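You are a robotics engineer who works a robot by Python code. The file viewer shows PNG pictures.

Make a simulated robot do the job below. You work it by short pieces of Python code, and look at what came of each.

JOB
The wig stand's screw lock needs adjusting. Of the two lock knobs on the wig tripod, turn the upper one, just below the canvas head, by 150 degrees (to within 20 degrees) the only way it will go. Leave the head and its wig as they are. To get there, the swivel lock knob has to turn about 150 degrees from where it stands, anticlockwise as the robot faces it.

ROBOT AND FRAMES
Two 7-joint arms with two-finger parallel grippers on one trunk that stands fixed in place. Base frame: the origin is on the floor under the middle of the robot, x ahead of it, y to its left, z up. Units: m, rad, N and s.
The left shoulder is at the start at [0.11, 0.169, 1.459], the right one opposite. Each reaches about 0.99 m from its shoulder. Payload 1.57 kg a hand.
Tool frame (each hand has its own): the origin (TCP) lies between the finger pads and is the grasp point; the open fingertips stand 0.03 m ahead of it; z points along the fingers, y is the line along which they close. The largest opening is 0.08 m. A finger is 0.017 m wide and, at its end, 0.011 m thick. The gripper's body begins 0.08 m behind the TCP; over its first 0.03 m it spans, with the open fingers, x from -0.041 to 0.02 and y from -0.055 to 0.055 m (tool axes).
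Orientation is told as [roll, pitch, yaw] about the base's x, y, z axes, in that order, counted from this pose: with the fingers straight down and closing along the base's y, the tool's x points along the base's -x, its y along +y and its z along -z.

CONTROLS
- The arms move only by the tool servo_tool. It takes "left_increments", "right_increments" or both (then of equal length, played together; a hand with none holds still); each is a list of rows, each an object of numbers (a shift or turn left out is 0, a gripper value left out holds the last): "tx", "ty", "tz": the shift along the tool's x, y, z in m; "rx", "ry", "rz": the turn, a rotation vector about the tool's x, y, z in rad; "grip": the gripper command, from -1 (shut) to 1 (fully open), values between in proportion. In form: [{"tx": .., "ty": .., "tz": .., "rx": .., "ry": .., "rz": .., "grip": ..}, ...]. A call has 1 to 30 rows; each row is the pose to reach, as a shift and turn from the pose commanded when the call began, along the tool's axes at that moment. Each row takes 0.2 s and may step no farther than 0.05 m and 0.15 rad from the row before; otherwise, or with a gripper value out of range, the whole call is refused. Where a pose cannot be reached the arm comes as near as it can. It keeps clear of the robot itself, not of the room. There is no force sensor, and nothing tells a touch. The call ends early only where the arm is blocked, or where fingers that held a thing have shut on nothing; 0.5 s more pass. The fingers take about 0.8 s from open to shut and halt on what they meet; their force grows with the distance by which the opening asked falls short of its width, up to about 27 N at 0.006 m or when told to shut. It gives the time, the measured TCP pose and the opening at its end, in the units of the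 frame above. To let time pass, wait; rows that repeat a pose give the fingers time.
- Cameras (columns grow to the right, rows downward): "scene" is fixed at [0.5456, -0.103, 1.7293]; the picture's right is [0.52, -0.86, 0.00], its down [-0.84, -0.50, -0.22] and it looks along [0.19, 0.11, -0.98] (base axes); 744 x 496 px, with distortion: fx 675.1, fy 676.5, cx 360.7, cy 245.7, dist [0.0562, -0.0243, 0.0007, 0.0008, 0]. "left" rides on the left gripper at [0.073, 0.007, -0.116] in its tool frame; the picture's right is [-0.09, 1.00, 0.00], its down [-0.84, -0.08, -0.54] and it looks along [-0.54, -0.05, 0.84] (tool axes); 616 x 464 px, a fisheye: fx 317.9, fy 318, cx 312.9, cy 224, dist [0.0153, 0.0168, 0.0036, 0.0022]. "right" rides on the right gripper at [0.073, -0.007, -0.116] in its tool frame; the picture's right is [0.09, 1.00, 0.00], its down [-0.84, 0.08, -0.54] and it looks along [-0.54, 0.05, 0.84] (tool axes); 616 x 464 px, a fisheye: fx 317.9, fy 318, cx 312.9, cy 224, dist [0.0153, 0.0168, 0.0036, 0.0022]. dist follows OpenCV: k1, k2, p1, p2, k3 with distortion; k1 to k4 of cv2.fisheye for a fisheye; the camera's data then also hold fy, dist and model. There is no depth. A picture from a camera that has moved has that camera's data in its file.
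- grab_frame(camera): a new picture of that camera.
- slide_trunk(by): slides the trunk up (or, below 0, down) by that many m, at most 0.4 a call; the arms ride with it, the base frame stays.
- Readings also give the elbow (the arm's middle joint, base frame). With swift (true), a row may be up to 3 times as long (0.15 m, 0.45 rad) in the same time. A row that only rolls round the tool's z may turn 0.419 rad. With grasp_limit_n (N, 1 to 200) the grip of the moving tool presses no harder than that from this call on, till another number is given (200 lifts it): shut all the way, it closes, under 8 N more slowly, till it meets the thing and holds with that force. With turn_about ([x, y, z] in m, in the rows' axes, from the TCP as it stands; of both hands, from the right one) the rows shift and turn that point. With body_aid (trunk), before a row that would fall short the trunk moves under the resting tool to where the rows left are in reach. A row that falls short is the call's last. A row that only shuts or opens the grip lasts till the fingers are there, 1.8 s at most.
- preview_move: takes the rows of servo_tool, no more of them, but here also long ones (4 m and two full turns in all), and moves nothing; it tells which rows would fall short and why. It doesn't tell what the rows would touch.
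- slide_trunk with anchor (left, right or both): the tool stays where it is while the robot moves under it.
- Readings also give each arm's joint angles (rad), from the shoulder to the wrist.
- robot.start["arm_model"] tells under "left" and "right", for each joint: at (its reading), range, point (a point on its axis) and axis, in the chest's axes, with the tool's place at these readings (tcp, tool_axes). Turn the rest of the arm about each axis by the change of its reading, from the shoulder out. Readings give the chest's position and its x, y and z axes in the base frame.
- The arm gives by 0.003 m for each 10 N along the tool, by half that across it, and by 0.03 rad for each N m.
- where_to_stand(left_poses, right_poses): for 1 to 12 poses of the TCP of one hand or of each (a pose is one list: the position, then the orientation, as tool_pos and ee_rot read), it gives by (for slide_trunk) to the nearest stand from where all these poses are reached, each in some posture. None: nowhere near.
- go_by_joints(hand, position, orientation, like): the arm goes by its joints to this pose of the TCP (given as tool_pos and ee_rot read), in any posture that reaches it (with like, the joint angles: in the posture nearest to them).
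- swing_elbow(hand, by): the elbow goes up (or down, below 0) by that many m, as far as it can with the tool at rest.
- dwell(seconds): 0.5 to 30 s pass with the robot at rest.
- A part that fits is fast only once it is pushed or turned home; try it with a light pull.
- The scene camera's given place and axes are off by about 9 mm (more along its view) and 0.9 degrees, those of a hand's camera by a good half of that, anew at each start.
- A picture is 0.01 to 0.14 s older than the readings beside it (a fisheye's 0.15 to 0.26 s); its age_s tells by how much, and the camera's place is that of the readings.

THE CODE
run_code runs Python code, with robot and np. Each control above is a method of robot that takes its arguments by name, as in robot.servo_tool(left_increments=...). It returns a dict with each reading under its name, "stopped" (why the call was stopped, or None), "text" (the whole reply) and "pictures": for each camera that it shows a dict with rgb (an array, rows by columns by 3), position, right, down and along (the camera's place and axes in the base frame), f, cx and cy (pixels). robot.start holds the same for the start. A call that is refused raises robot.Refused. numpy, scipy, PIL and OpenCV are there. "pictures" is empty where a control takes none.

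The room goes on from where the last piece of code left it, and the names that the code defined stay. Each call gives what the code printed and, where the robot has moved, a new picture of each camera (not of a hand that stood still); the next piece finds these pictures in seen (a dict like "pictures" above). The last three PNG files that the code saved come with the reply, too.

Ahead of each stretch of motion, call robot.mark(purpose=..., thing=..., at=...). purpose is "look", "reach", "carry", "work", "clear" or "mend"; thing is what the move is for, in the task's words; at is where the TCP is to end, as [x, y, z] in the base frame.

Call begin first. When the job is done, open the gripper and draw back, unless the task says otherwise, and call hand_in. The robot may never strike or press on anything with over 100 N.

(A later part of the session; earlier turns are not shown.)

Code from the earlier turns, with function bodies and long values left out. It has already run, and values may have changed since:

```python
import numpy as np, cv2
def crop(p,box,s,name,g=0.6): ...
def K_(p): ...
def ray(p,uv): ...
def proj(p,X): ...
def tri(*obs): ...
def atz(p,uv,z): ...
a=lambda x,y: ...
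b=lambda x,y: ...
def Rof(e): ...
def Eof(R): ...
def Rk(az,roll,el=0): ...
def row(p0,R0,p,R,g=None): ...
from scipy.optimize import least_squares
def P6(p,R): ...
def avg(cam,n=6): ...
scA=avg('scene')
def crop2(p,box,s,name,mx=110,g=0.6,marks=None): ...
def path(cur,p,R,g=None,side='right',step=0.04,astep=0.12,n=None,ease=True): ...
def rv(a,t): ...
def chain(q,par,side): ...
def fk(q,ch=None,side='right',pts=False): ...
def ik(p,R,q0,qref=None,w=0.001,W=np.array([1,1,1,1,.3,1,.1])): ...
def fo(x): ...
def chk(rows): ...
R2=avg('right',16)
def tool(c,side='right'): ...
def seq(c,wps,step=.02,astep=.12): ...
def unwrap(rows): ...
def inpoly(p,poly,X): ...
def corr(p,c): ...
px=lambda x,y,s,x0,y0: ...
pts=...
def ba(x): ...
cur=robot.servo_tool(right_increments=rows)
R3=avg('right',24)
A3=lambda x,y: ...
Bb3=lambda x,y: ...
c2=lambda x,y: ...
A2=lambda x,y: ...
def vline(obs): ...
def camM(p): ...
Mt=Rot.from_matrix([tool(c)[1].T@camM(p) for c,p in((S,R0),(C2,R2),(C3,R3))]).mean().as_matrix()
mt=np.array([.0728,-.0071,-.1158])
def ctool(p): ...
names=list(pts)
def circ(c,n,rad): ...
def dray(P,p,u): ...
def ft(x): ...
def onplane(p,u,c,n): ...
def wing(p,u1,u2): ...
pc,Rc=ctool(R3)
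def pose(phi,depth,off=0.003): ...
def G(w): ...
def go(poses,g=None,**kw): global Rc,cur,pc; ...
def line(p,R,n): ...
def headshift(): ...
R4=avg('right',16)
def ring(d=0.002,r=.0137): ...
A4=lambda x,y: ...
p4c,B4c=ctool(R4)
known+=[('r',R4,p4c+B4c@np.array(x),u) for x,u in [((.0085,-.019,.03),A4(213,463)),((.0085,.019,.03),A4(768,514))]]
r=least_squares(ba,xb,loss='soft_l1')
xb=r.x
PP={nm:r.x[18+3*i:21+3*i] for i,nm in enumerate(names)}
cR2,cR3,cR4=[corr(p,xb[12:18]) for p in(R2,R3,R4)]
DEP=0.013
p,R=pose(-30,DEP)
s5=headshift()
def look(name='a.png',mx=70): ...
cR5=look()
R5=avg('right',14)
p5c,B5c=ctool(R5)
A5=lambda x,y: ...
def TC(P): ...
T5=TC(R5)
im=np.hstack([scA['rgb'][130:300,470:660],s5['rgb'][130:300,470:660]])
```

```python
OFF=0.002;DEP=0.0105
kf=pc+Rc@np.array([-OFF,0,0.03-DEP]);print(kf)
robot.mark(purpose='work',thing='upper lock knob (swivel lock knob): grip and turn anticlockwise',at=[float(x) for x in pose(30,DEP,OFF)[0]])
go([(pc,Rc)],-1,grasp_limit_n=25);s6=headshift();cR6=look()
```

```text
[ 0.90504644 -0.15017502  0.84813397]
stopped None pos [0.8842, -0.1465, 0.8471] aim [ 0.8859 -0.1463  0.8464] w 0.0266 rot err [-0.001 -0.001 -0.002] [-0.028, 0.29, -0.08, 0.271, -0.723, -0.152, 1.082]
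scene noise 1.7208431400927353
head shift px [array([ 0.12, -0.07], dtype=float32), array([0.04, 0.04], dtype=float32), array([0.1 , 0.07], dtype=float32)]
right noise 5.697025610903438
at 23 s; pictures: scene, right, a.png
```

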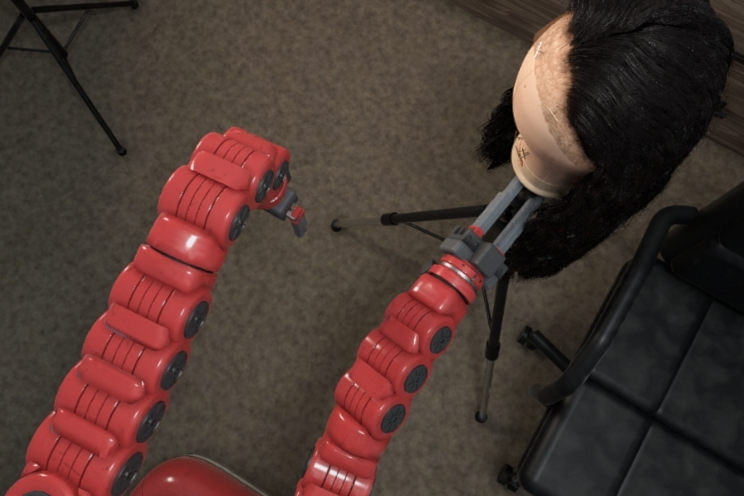

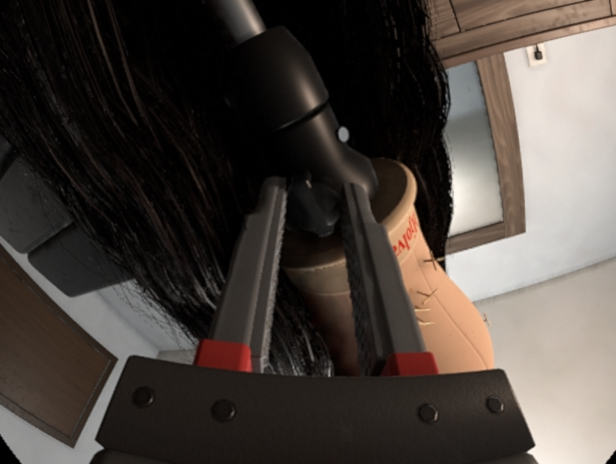

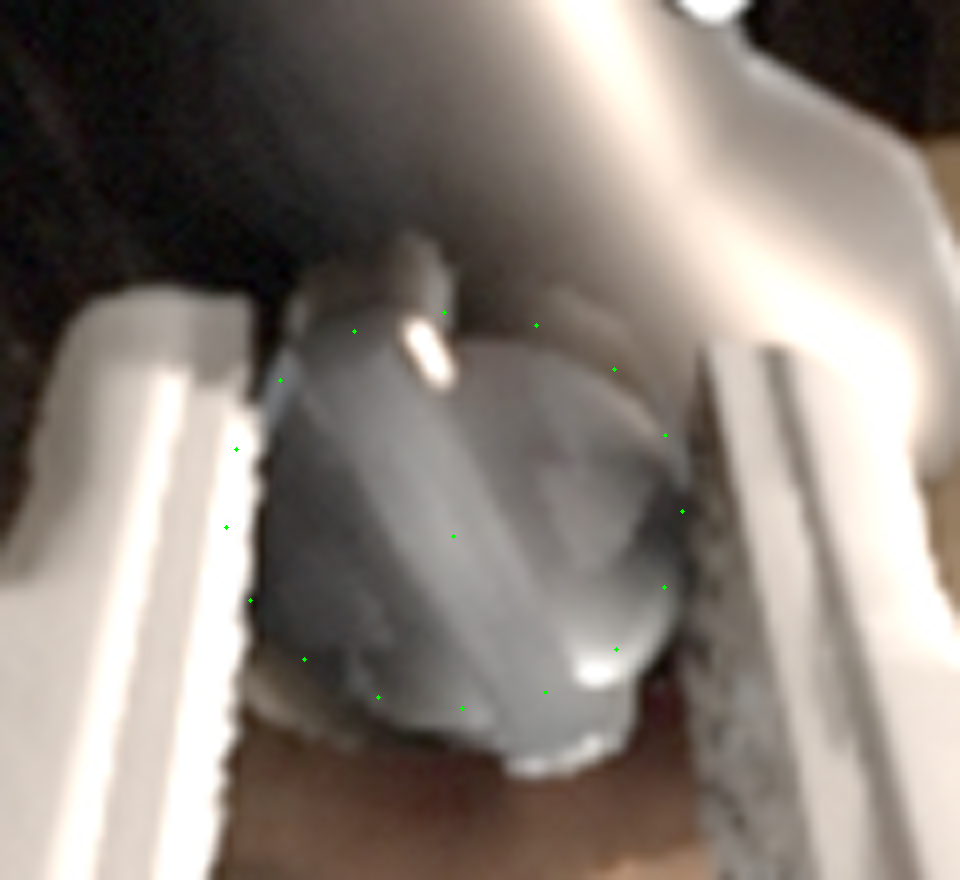

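```python
def arc(a0,a1,n):
    v=np.ones(n);v[0]=v[-1]=.5
    return [pose(a0+(a1-a0)*s,DEP,OFF) for s in np.cumsum(v)/v.sum()]
go(arc(-30,32,10));s7=headshift();cR7=look()
```

```text
stopped None pos [0.8848, -0.1468, 0.847] aim [ 0.8856 -0.1483  0.8464] w 0.0266 rot err [-0.005 -0.011  0.003] [-0.113, 0.288, -0.005, 0.274, -0.623, -0.152, 0.007]
scene noise 1.0822597475027858
head shift px [array([ 0.25, -0.23], dtype=float32), array([0.15, 0.1 ], dtype=float32), array([0.26, 0.  ], dtype=float32)]
right noise 3.145694595561886
at 26 s; pictures: scene, right, a.png
```

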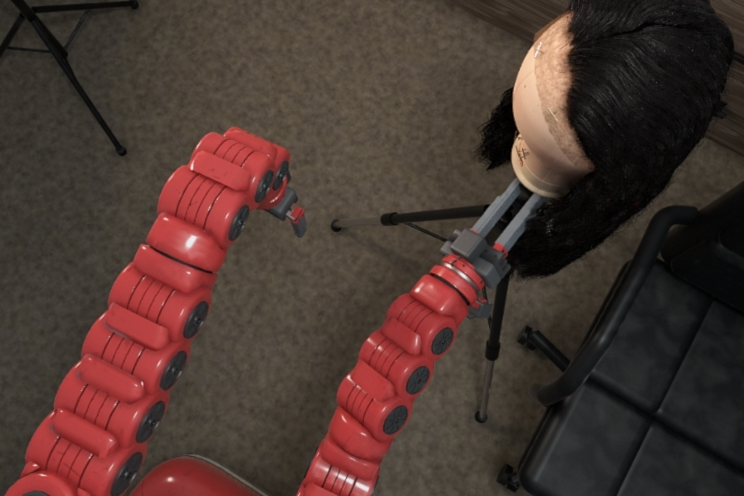

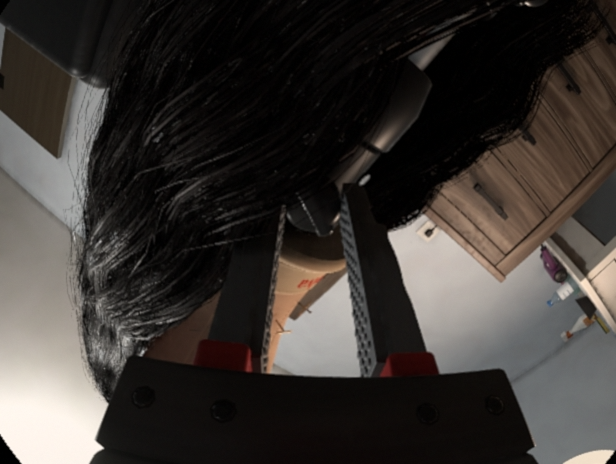

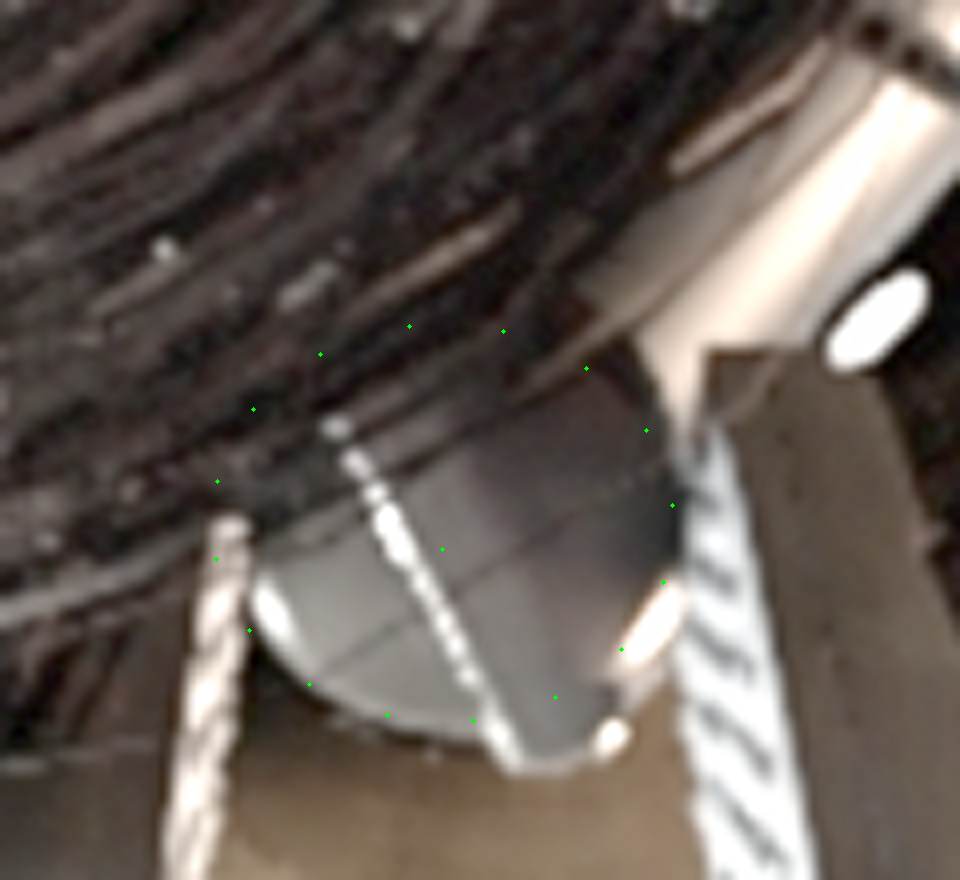

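```python
print('before',wing(cR5,A5(362,322),A5(575,765)),'after bite 1',wing(cR7,A5(335,427),A5(508,755)))
robot.mark(purpose='work',thing='upper lock knob (swivel lock knob): grip anew for the second bite, as the neck leaves no room for a finger above it',at=[float(x) for x in pose(-28,DEP,OFF)[0]])
ps=[(pc,Rc)]+arc(32,-28,8)
go(ps,[G(.035),G(.035)]+[G(.041)]*7);s8=headshift();cR8=look()
```

```text
before (np.float64(87.90185218375906), np.float64(0.03277710424564971)) after bite 1 (np.float64(150.95441577886336), np.float64(0.025103125795940394))
stopped None pos [0.8853, -0.1473, 0.8464] aim [ 0.8859 -0.1464  0.8464] w 0.0411 rot err [-0.004  0.     0.004] [-0.037, 0.29, -0.072, 0.271, -0.705, -0.152, 1.045]
scene noise 1.5583730352694645
head shift px [array([ 0.38, -0.28], dtype=float32), array([0.54, 0.05], dtype=float32), array([ 0.61, -0.1 ], dtype=float32)]
right noise 3.8252403757126565
at 31 s; pictures: scene, right, a.png
```

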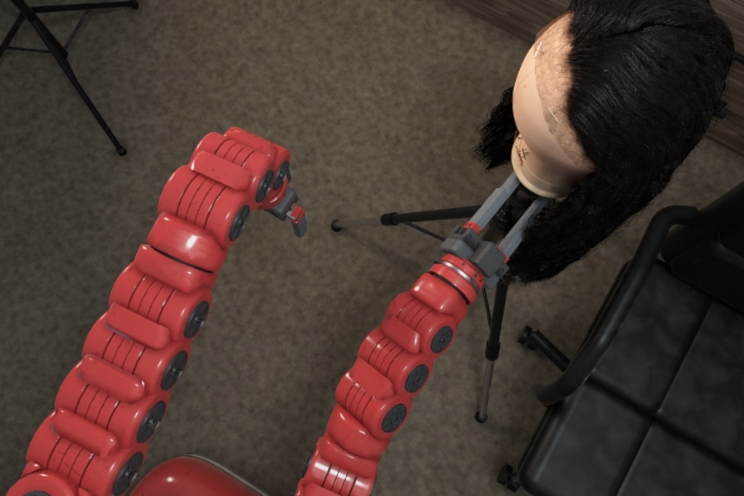

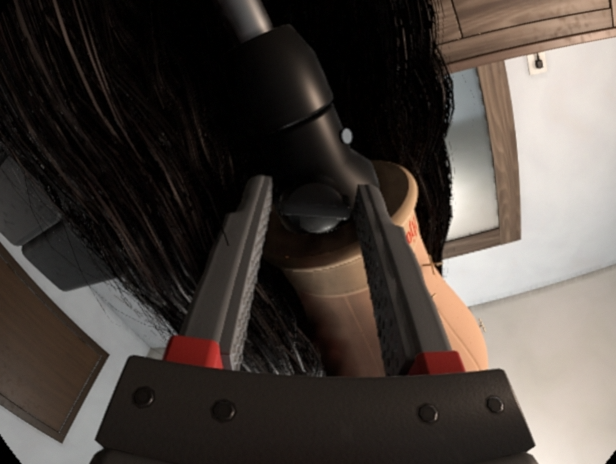

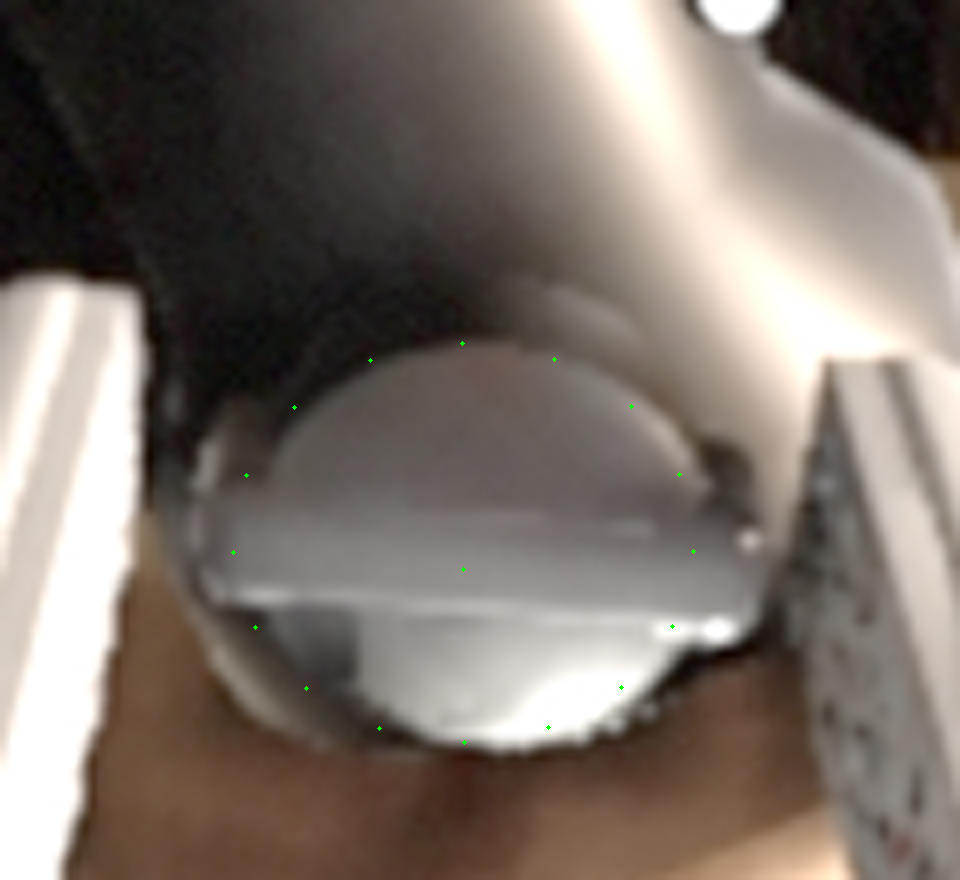

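```python
print('wing',wing(cR8,A5(240,596),A5(660,622)))
kf=kf+Rc@np.array([0,0.0008,0])
robot.mark(purpose='work',thing='upper lock knob (swivel lock knob): turn anticlockwise, second bite',at=[float(x) for x in pose(26,DEP,OFF)[0]])
p,R=pose(-28,DEP,OFF)
go([(p,R),(p,R)],[-1,-1])
assert 0.029<cur['right_gripper_width']<0.037
go(arc(-28,26,9));s9=headshift();cR9=look()
```

```text
wing (np.float64(153.15397001885577), np.float64(0.02501567366002986))
stopped None pos [0.8847, -0.1458, 0.8469] aim [ 0.886  -0.1457  0.8467] w 0.0334 rot err [-0.007  0.001  0.   ] [-0.037, 0.29, -0.072, 0.272, -0.705, -0.152, 1.042]
stopped None pos [0.8838, -0.1471, 0.847] aim [ 0.8857 -0.1475  0.8467] w 0.0334 rot err [-0.006 -0.01   0.001] [-0.124, 0.288, 0.002, 0.274, -0.616, -0.154, 0.113]
scene noise 1.0842251325473775
head shift px [array([ 0.81, -0.76], dtype=float32), array([1.11, 0.15], dtype=float32), array([ 0.58, -0.14], dtype=float32)]
right noise 6.823218177324716
at 35 s; pictures: scene, right, a.png
```

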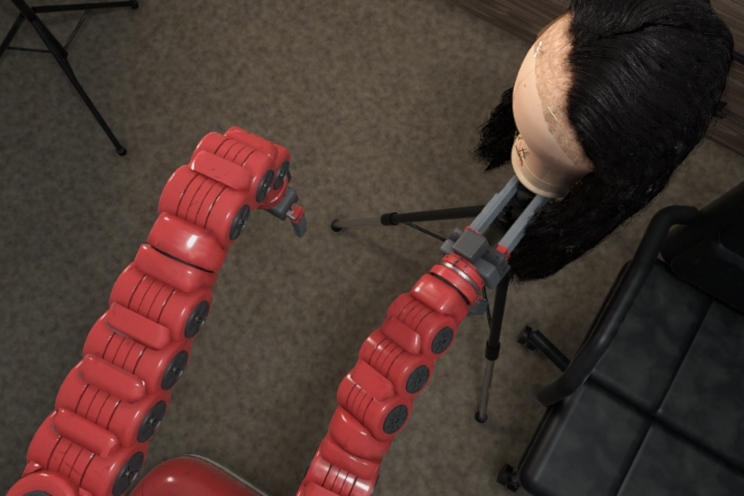

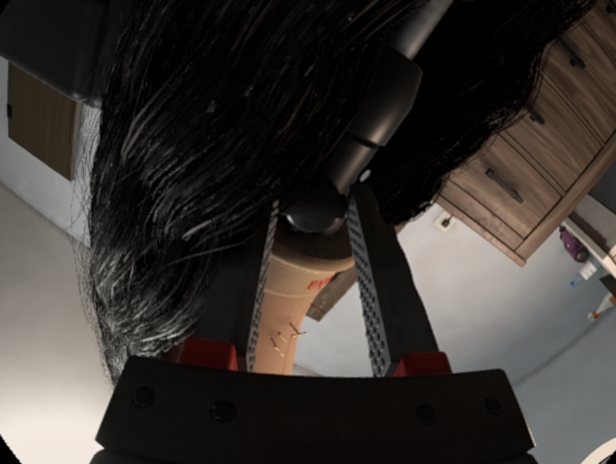

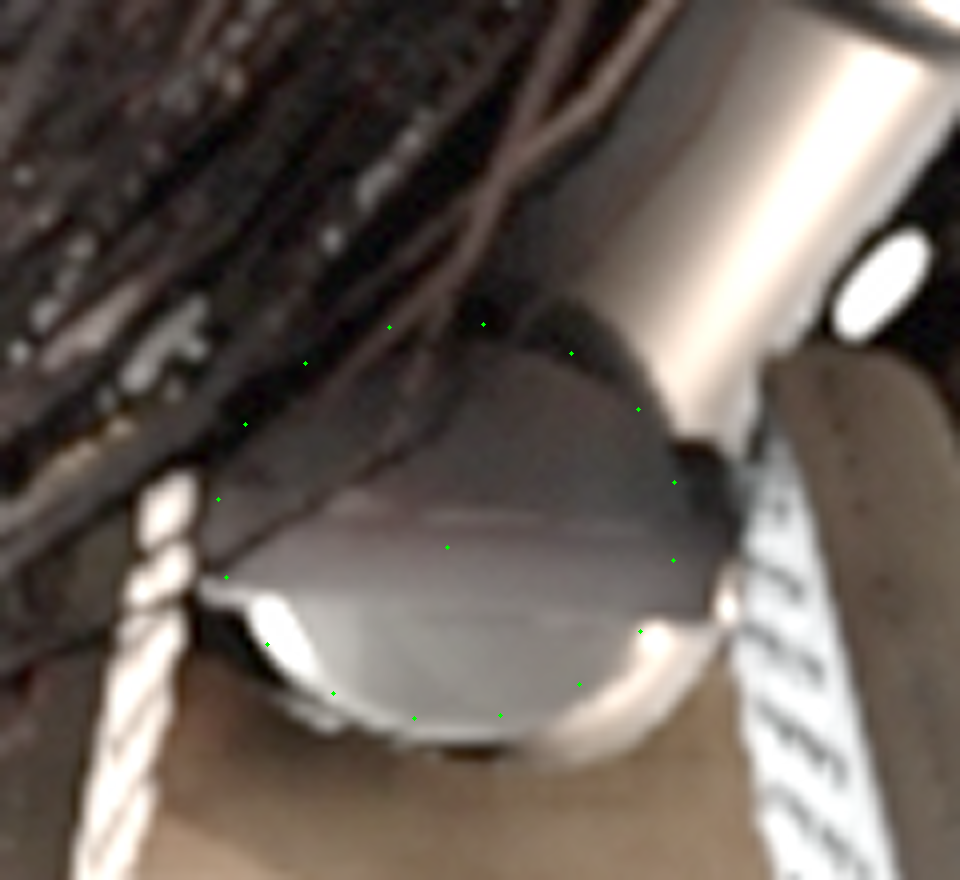

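```python
print('wing',wing(cR9,A5(215,592),A5(690,622)))
robot.mark(purpose='work',thing='upper lock knob (swivel lock knob): grip anew for the last bite',at=[float(x) for x in pose(-30,DEP,OFF)[0]])
ps=[(pc,Rc)]+arc(26,-30,8)
go(ps,[G(.040)]*9);s10=headshift();cR10=look()
```

```text
wing (np.float64(27.01927438242788), np.float64(0.028405825870263912))
stopped None pos [0.8838, -0.1467, 0.847] aim [ 0.886  -0.1456  0.8468] w 0.0404 rot err [ 0.002  0.002 -0.004] [-0.045, 0.29, -0.068, 0.274, -0.703, -0.155, 1.075]
scene noise 1.5108917188833584
head shift px [array([ 0.91, -0.93], dtype=float32), array([1.56, 0.21], dtype=float32), array([ 0.46, -0.2 ], dtype=float32)]
right noise 1.561853663996624
at 38 s; pictures: scene, right, a.png
```

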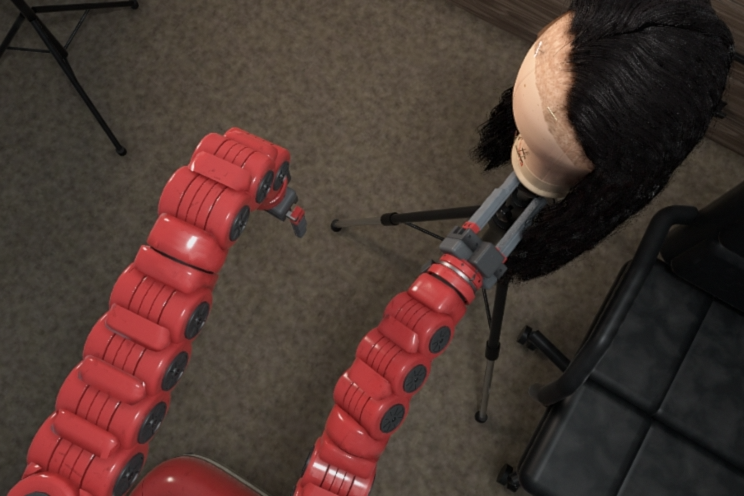

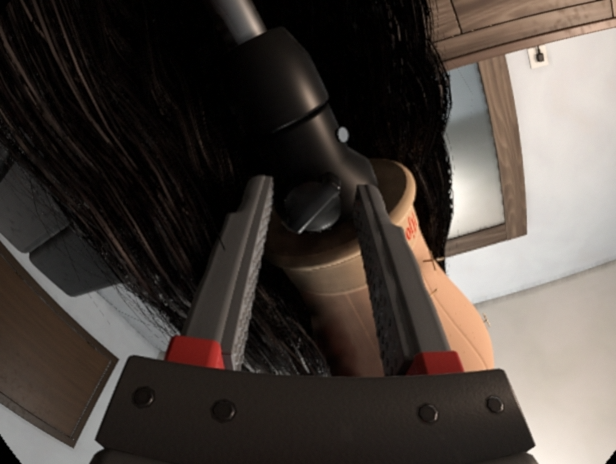

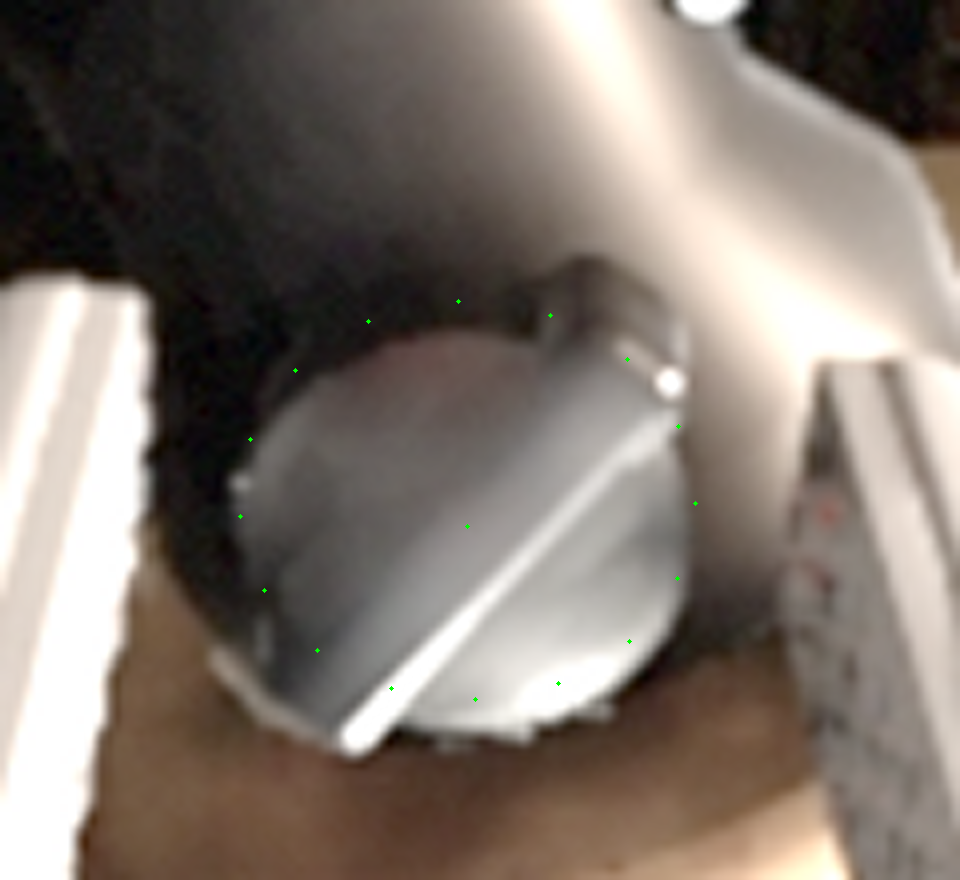

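```python
print('wing',wing(cR10,A5(358,735),A5(655,432)))
robot.mark(purpose='work',thing='upper lock knob (swivel lock knob): turn anticlockwise, last bite',at=[float(x) for x in pose(4,DEP,OFF)[0]])
go([(pc,Rc)],-1)
assert 0.023<cur['right_gripper_width']<0.031
go(arc(-30,4,6));s11=headshift();cR11=look()
```

```text
wing (np.float64(25.694889773721172), np.float64(0.027768054060380947))
stopped None pos [0.8839, -0.1468, 0.8469] aim [ 0.886  -0.1456  0.8468] w 0.0259 rot err [-0.002  0.002 -0.001] [-0.044, 0.29, -0.068, 0.274, -0.7, -0.155, 1.075]
stopped None pos [0.8831, -0.1463, 0.8463] aim [ 0.8858 -0.1467  0.8465] w 0.0259 rot err [-0.003 -0.003  0.   ] [-0.093, 0.288, -0.026, 0.276, -0.648, -0.155, 0.489]
scene noise 1.4353758130565066
head shift px [array([ 1.04, -1.01], dtype=float32), array([1.84, 0.26], dtype=float32), array([ 0.63, -0.21], dtype=float32)]
right noise 3.4704924346924817
at 41 s; pictures: scene, right, a.png
```

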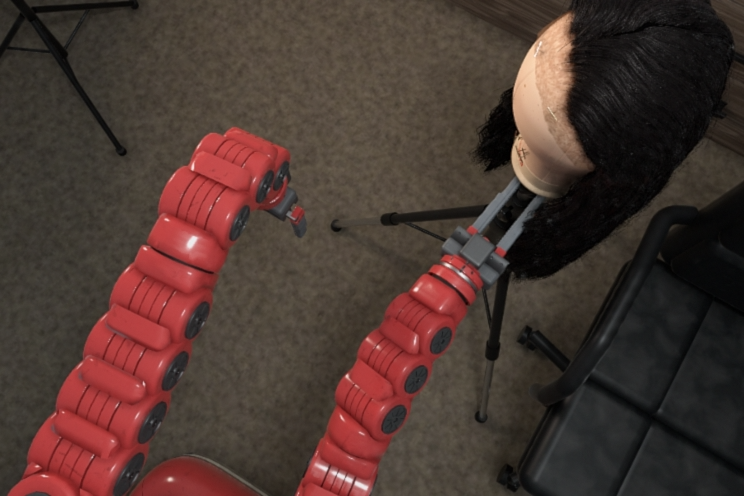

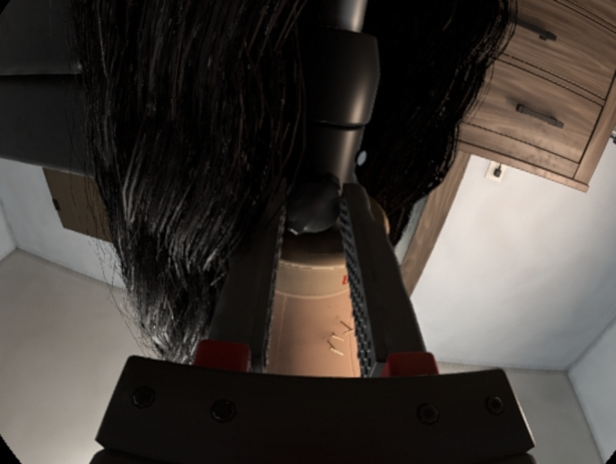

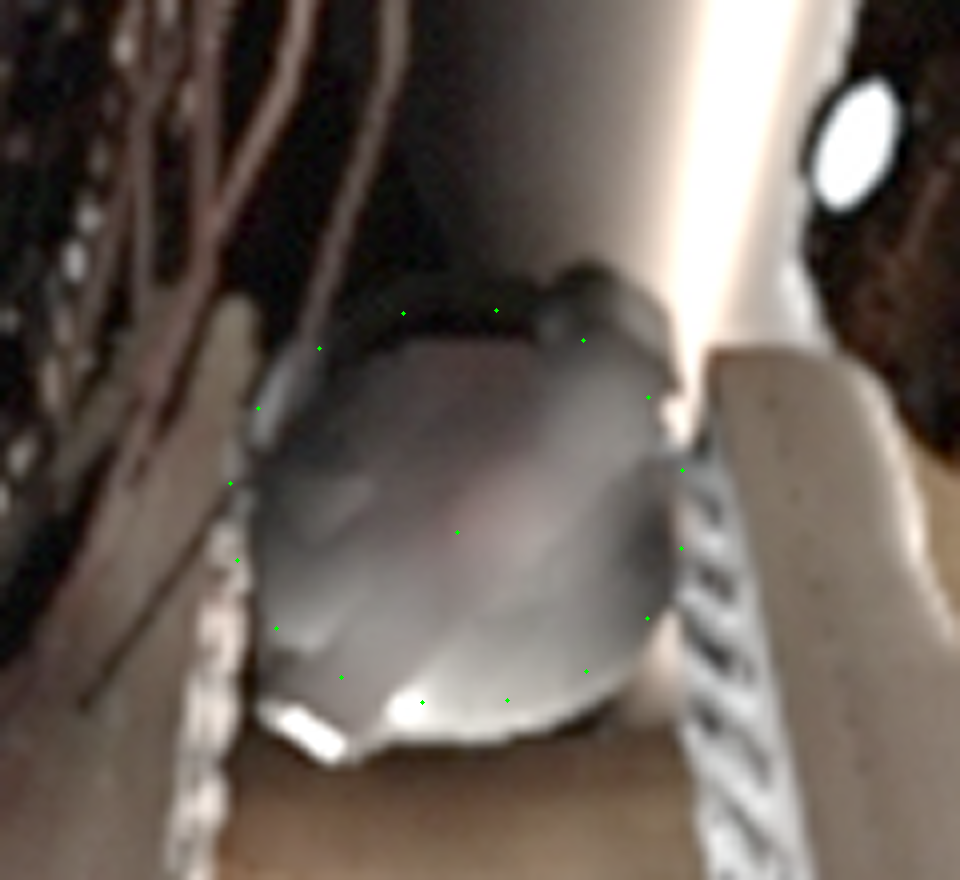

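```python
w=wing(cR11,A5(305,732),A5(622,352));print('wing',w,'turned',w[0]+90)
assert abs(w[0]-60)<8
p,R=pose(4,-0.13,OFF)
robot.mark(purpose='clear',thing='upper lock knob (swivel lock knob) of the wig tripod',at=[float(x) for x in p])
ds=[DEP,0.007,0.0,-0.01,-0.023,-0.04,-0.06,-0.08,-0.10,-0.118,-0.13]
go([pose(4,d,OFF) for d in ds],[G(.037)]*7+[1]*4)
s12=headshift();cR12=corr(avg('right',16),xb[12:18]);u=proj(cR12,kf)[0].astype(int);print(u)
crop2(cR12,(275,90,355,170),11,'a.png',mx=60,g=.55)
im=np.hstack([scA['rgb'][0:440,320:744],avg('scene',2)['rgb'][0:440,320:744]]);crop2({'rgb':im},(0,0,848,440),1.5,'b.png',mx=200)
```

```text
wing (np.float64(63.66116224009063), np.float64(0.03232958462664679)) turned 153.66116224009062
stopped None pos [0.7452, -0.1241, 0.846] aim [ 0.7469 -0.126   0.8465] w 0.08 rot err [-0.    -0.001 -0.001] [-0.208, 0.133, -0.042, 0.492, -0.531, -0.279, 0.22]
scene noise 1.0824029248280547
head shift px [array([ 1.12, -1.07], dtype=float32), array([1.91, 0.21], dtype=float32), array([ 0.56, -0.17], dtype=float32)]
right noise 1.243707769052649
[311 127]
scene noise 1.0827680935171544
at 45 s; pictures: scene, right, a.png, b.png
```

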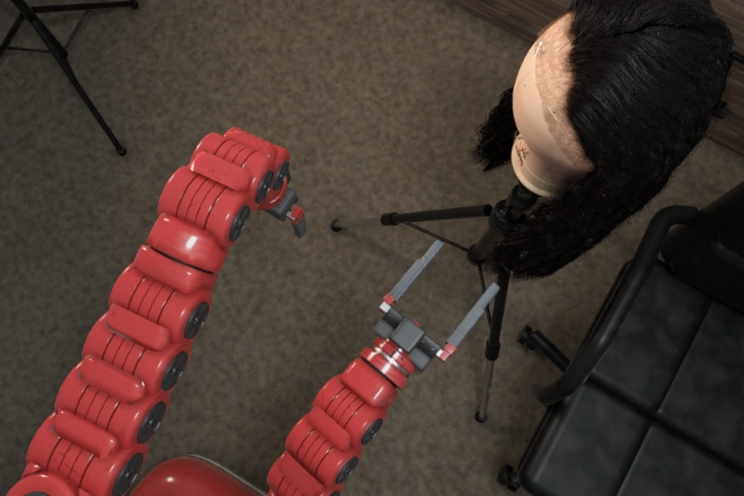

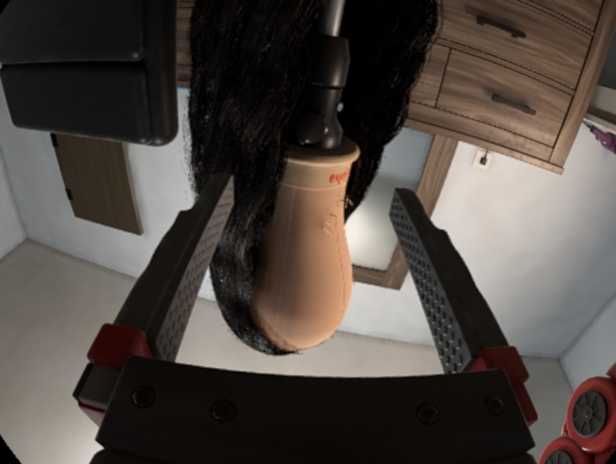

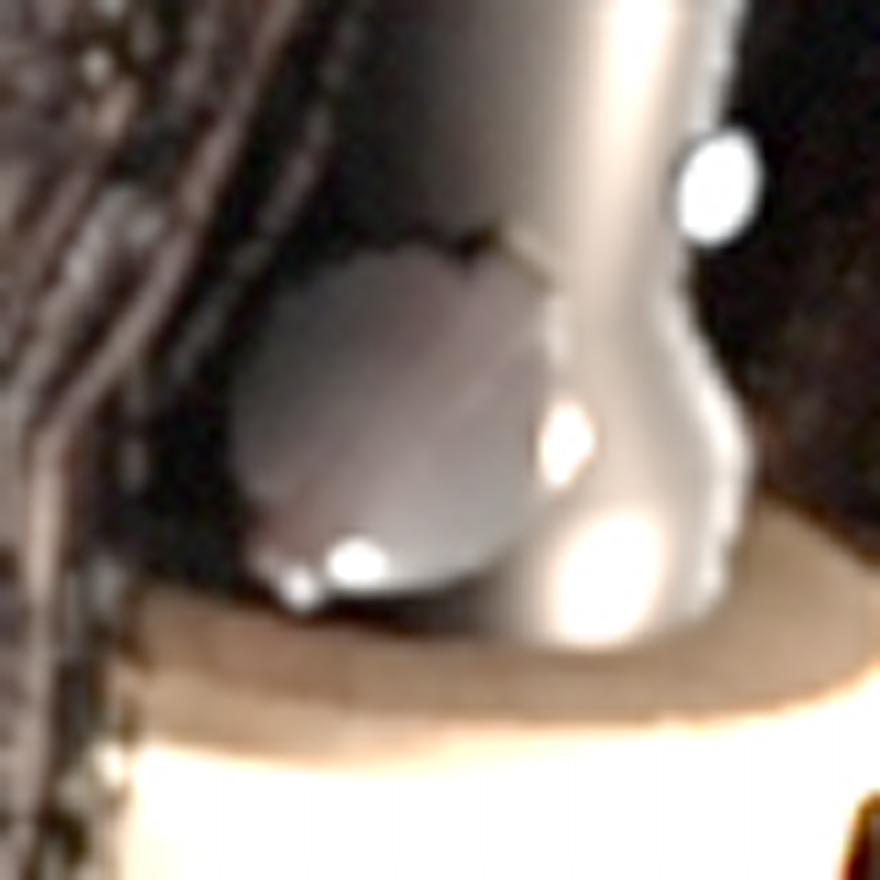

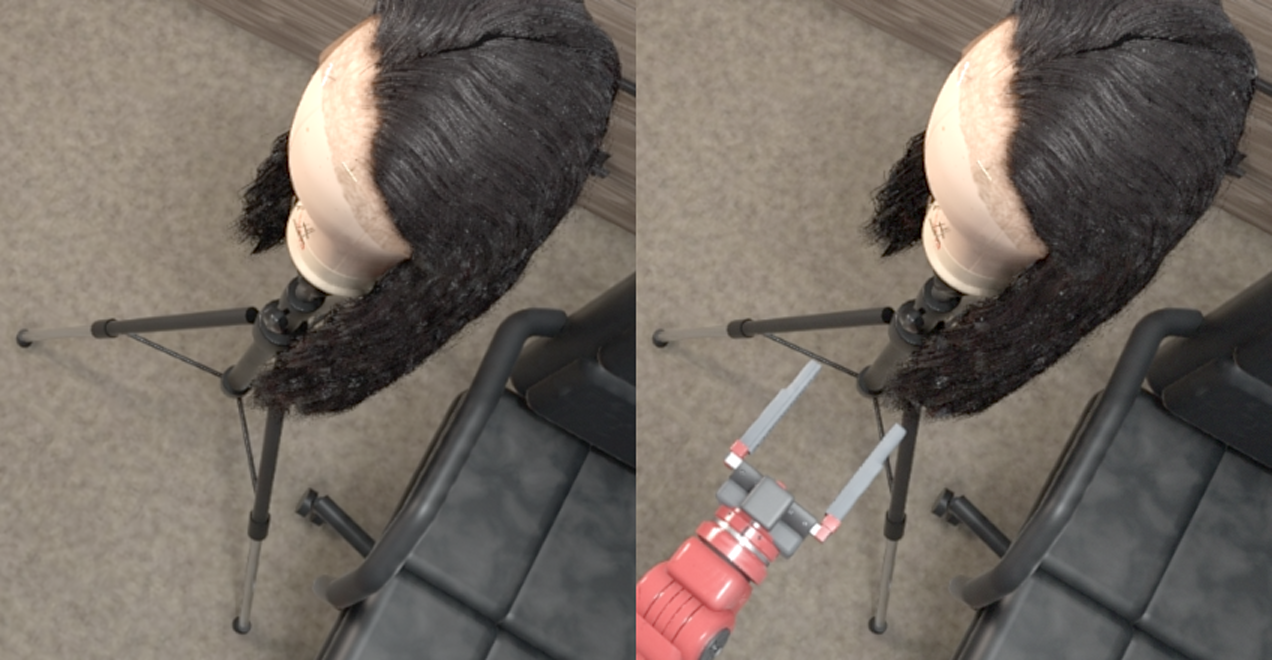

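```python
w=wing(cR12,px(275,585,11,275,90),px(525,268,11,275,90));print('wing',w,'turned',w[0]+90);headshift()
```

```text
wing (np.float64(62.339292252625086), np.float64(0.032902551369684375)) turned 152.33929225262509
scene noise 1.0827083821639782
head shift px [array([ 1.12, -1.07], dtype=float32), array([1.92, 0.19], dtype=float32), array([ 0.57, -0.16], dtype=float32)]
at 45 s; pictures: none, as the robot has not moved
```

Request:
hand_in()

```text
Handed in.
```

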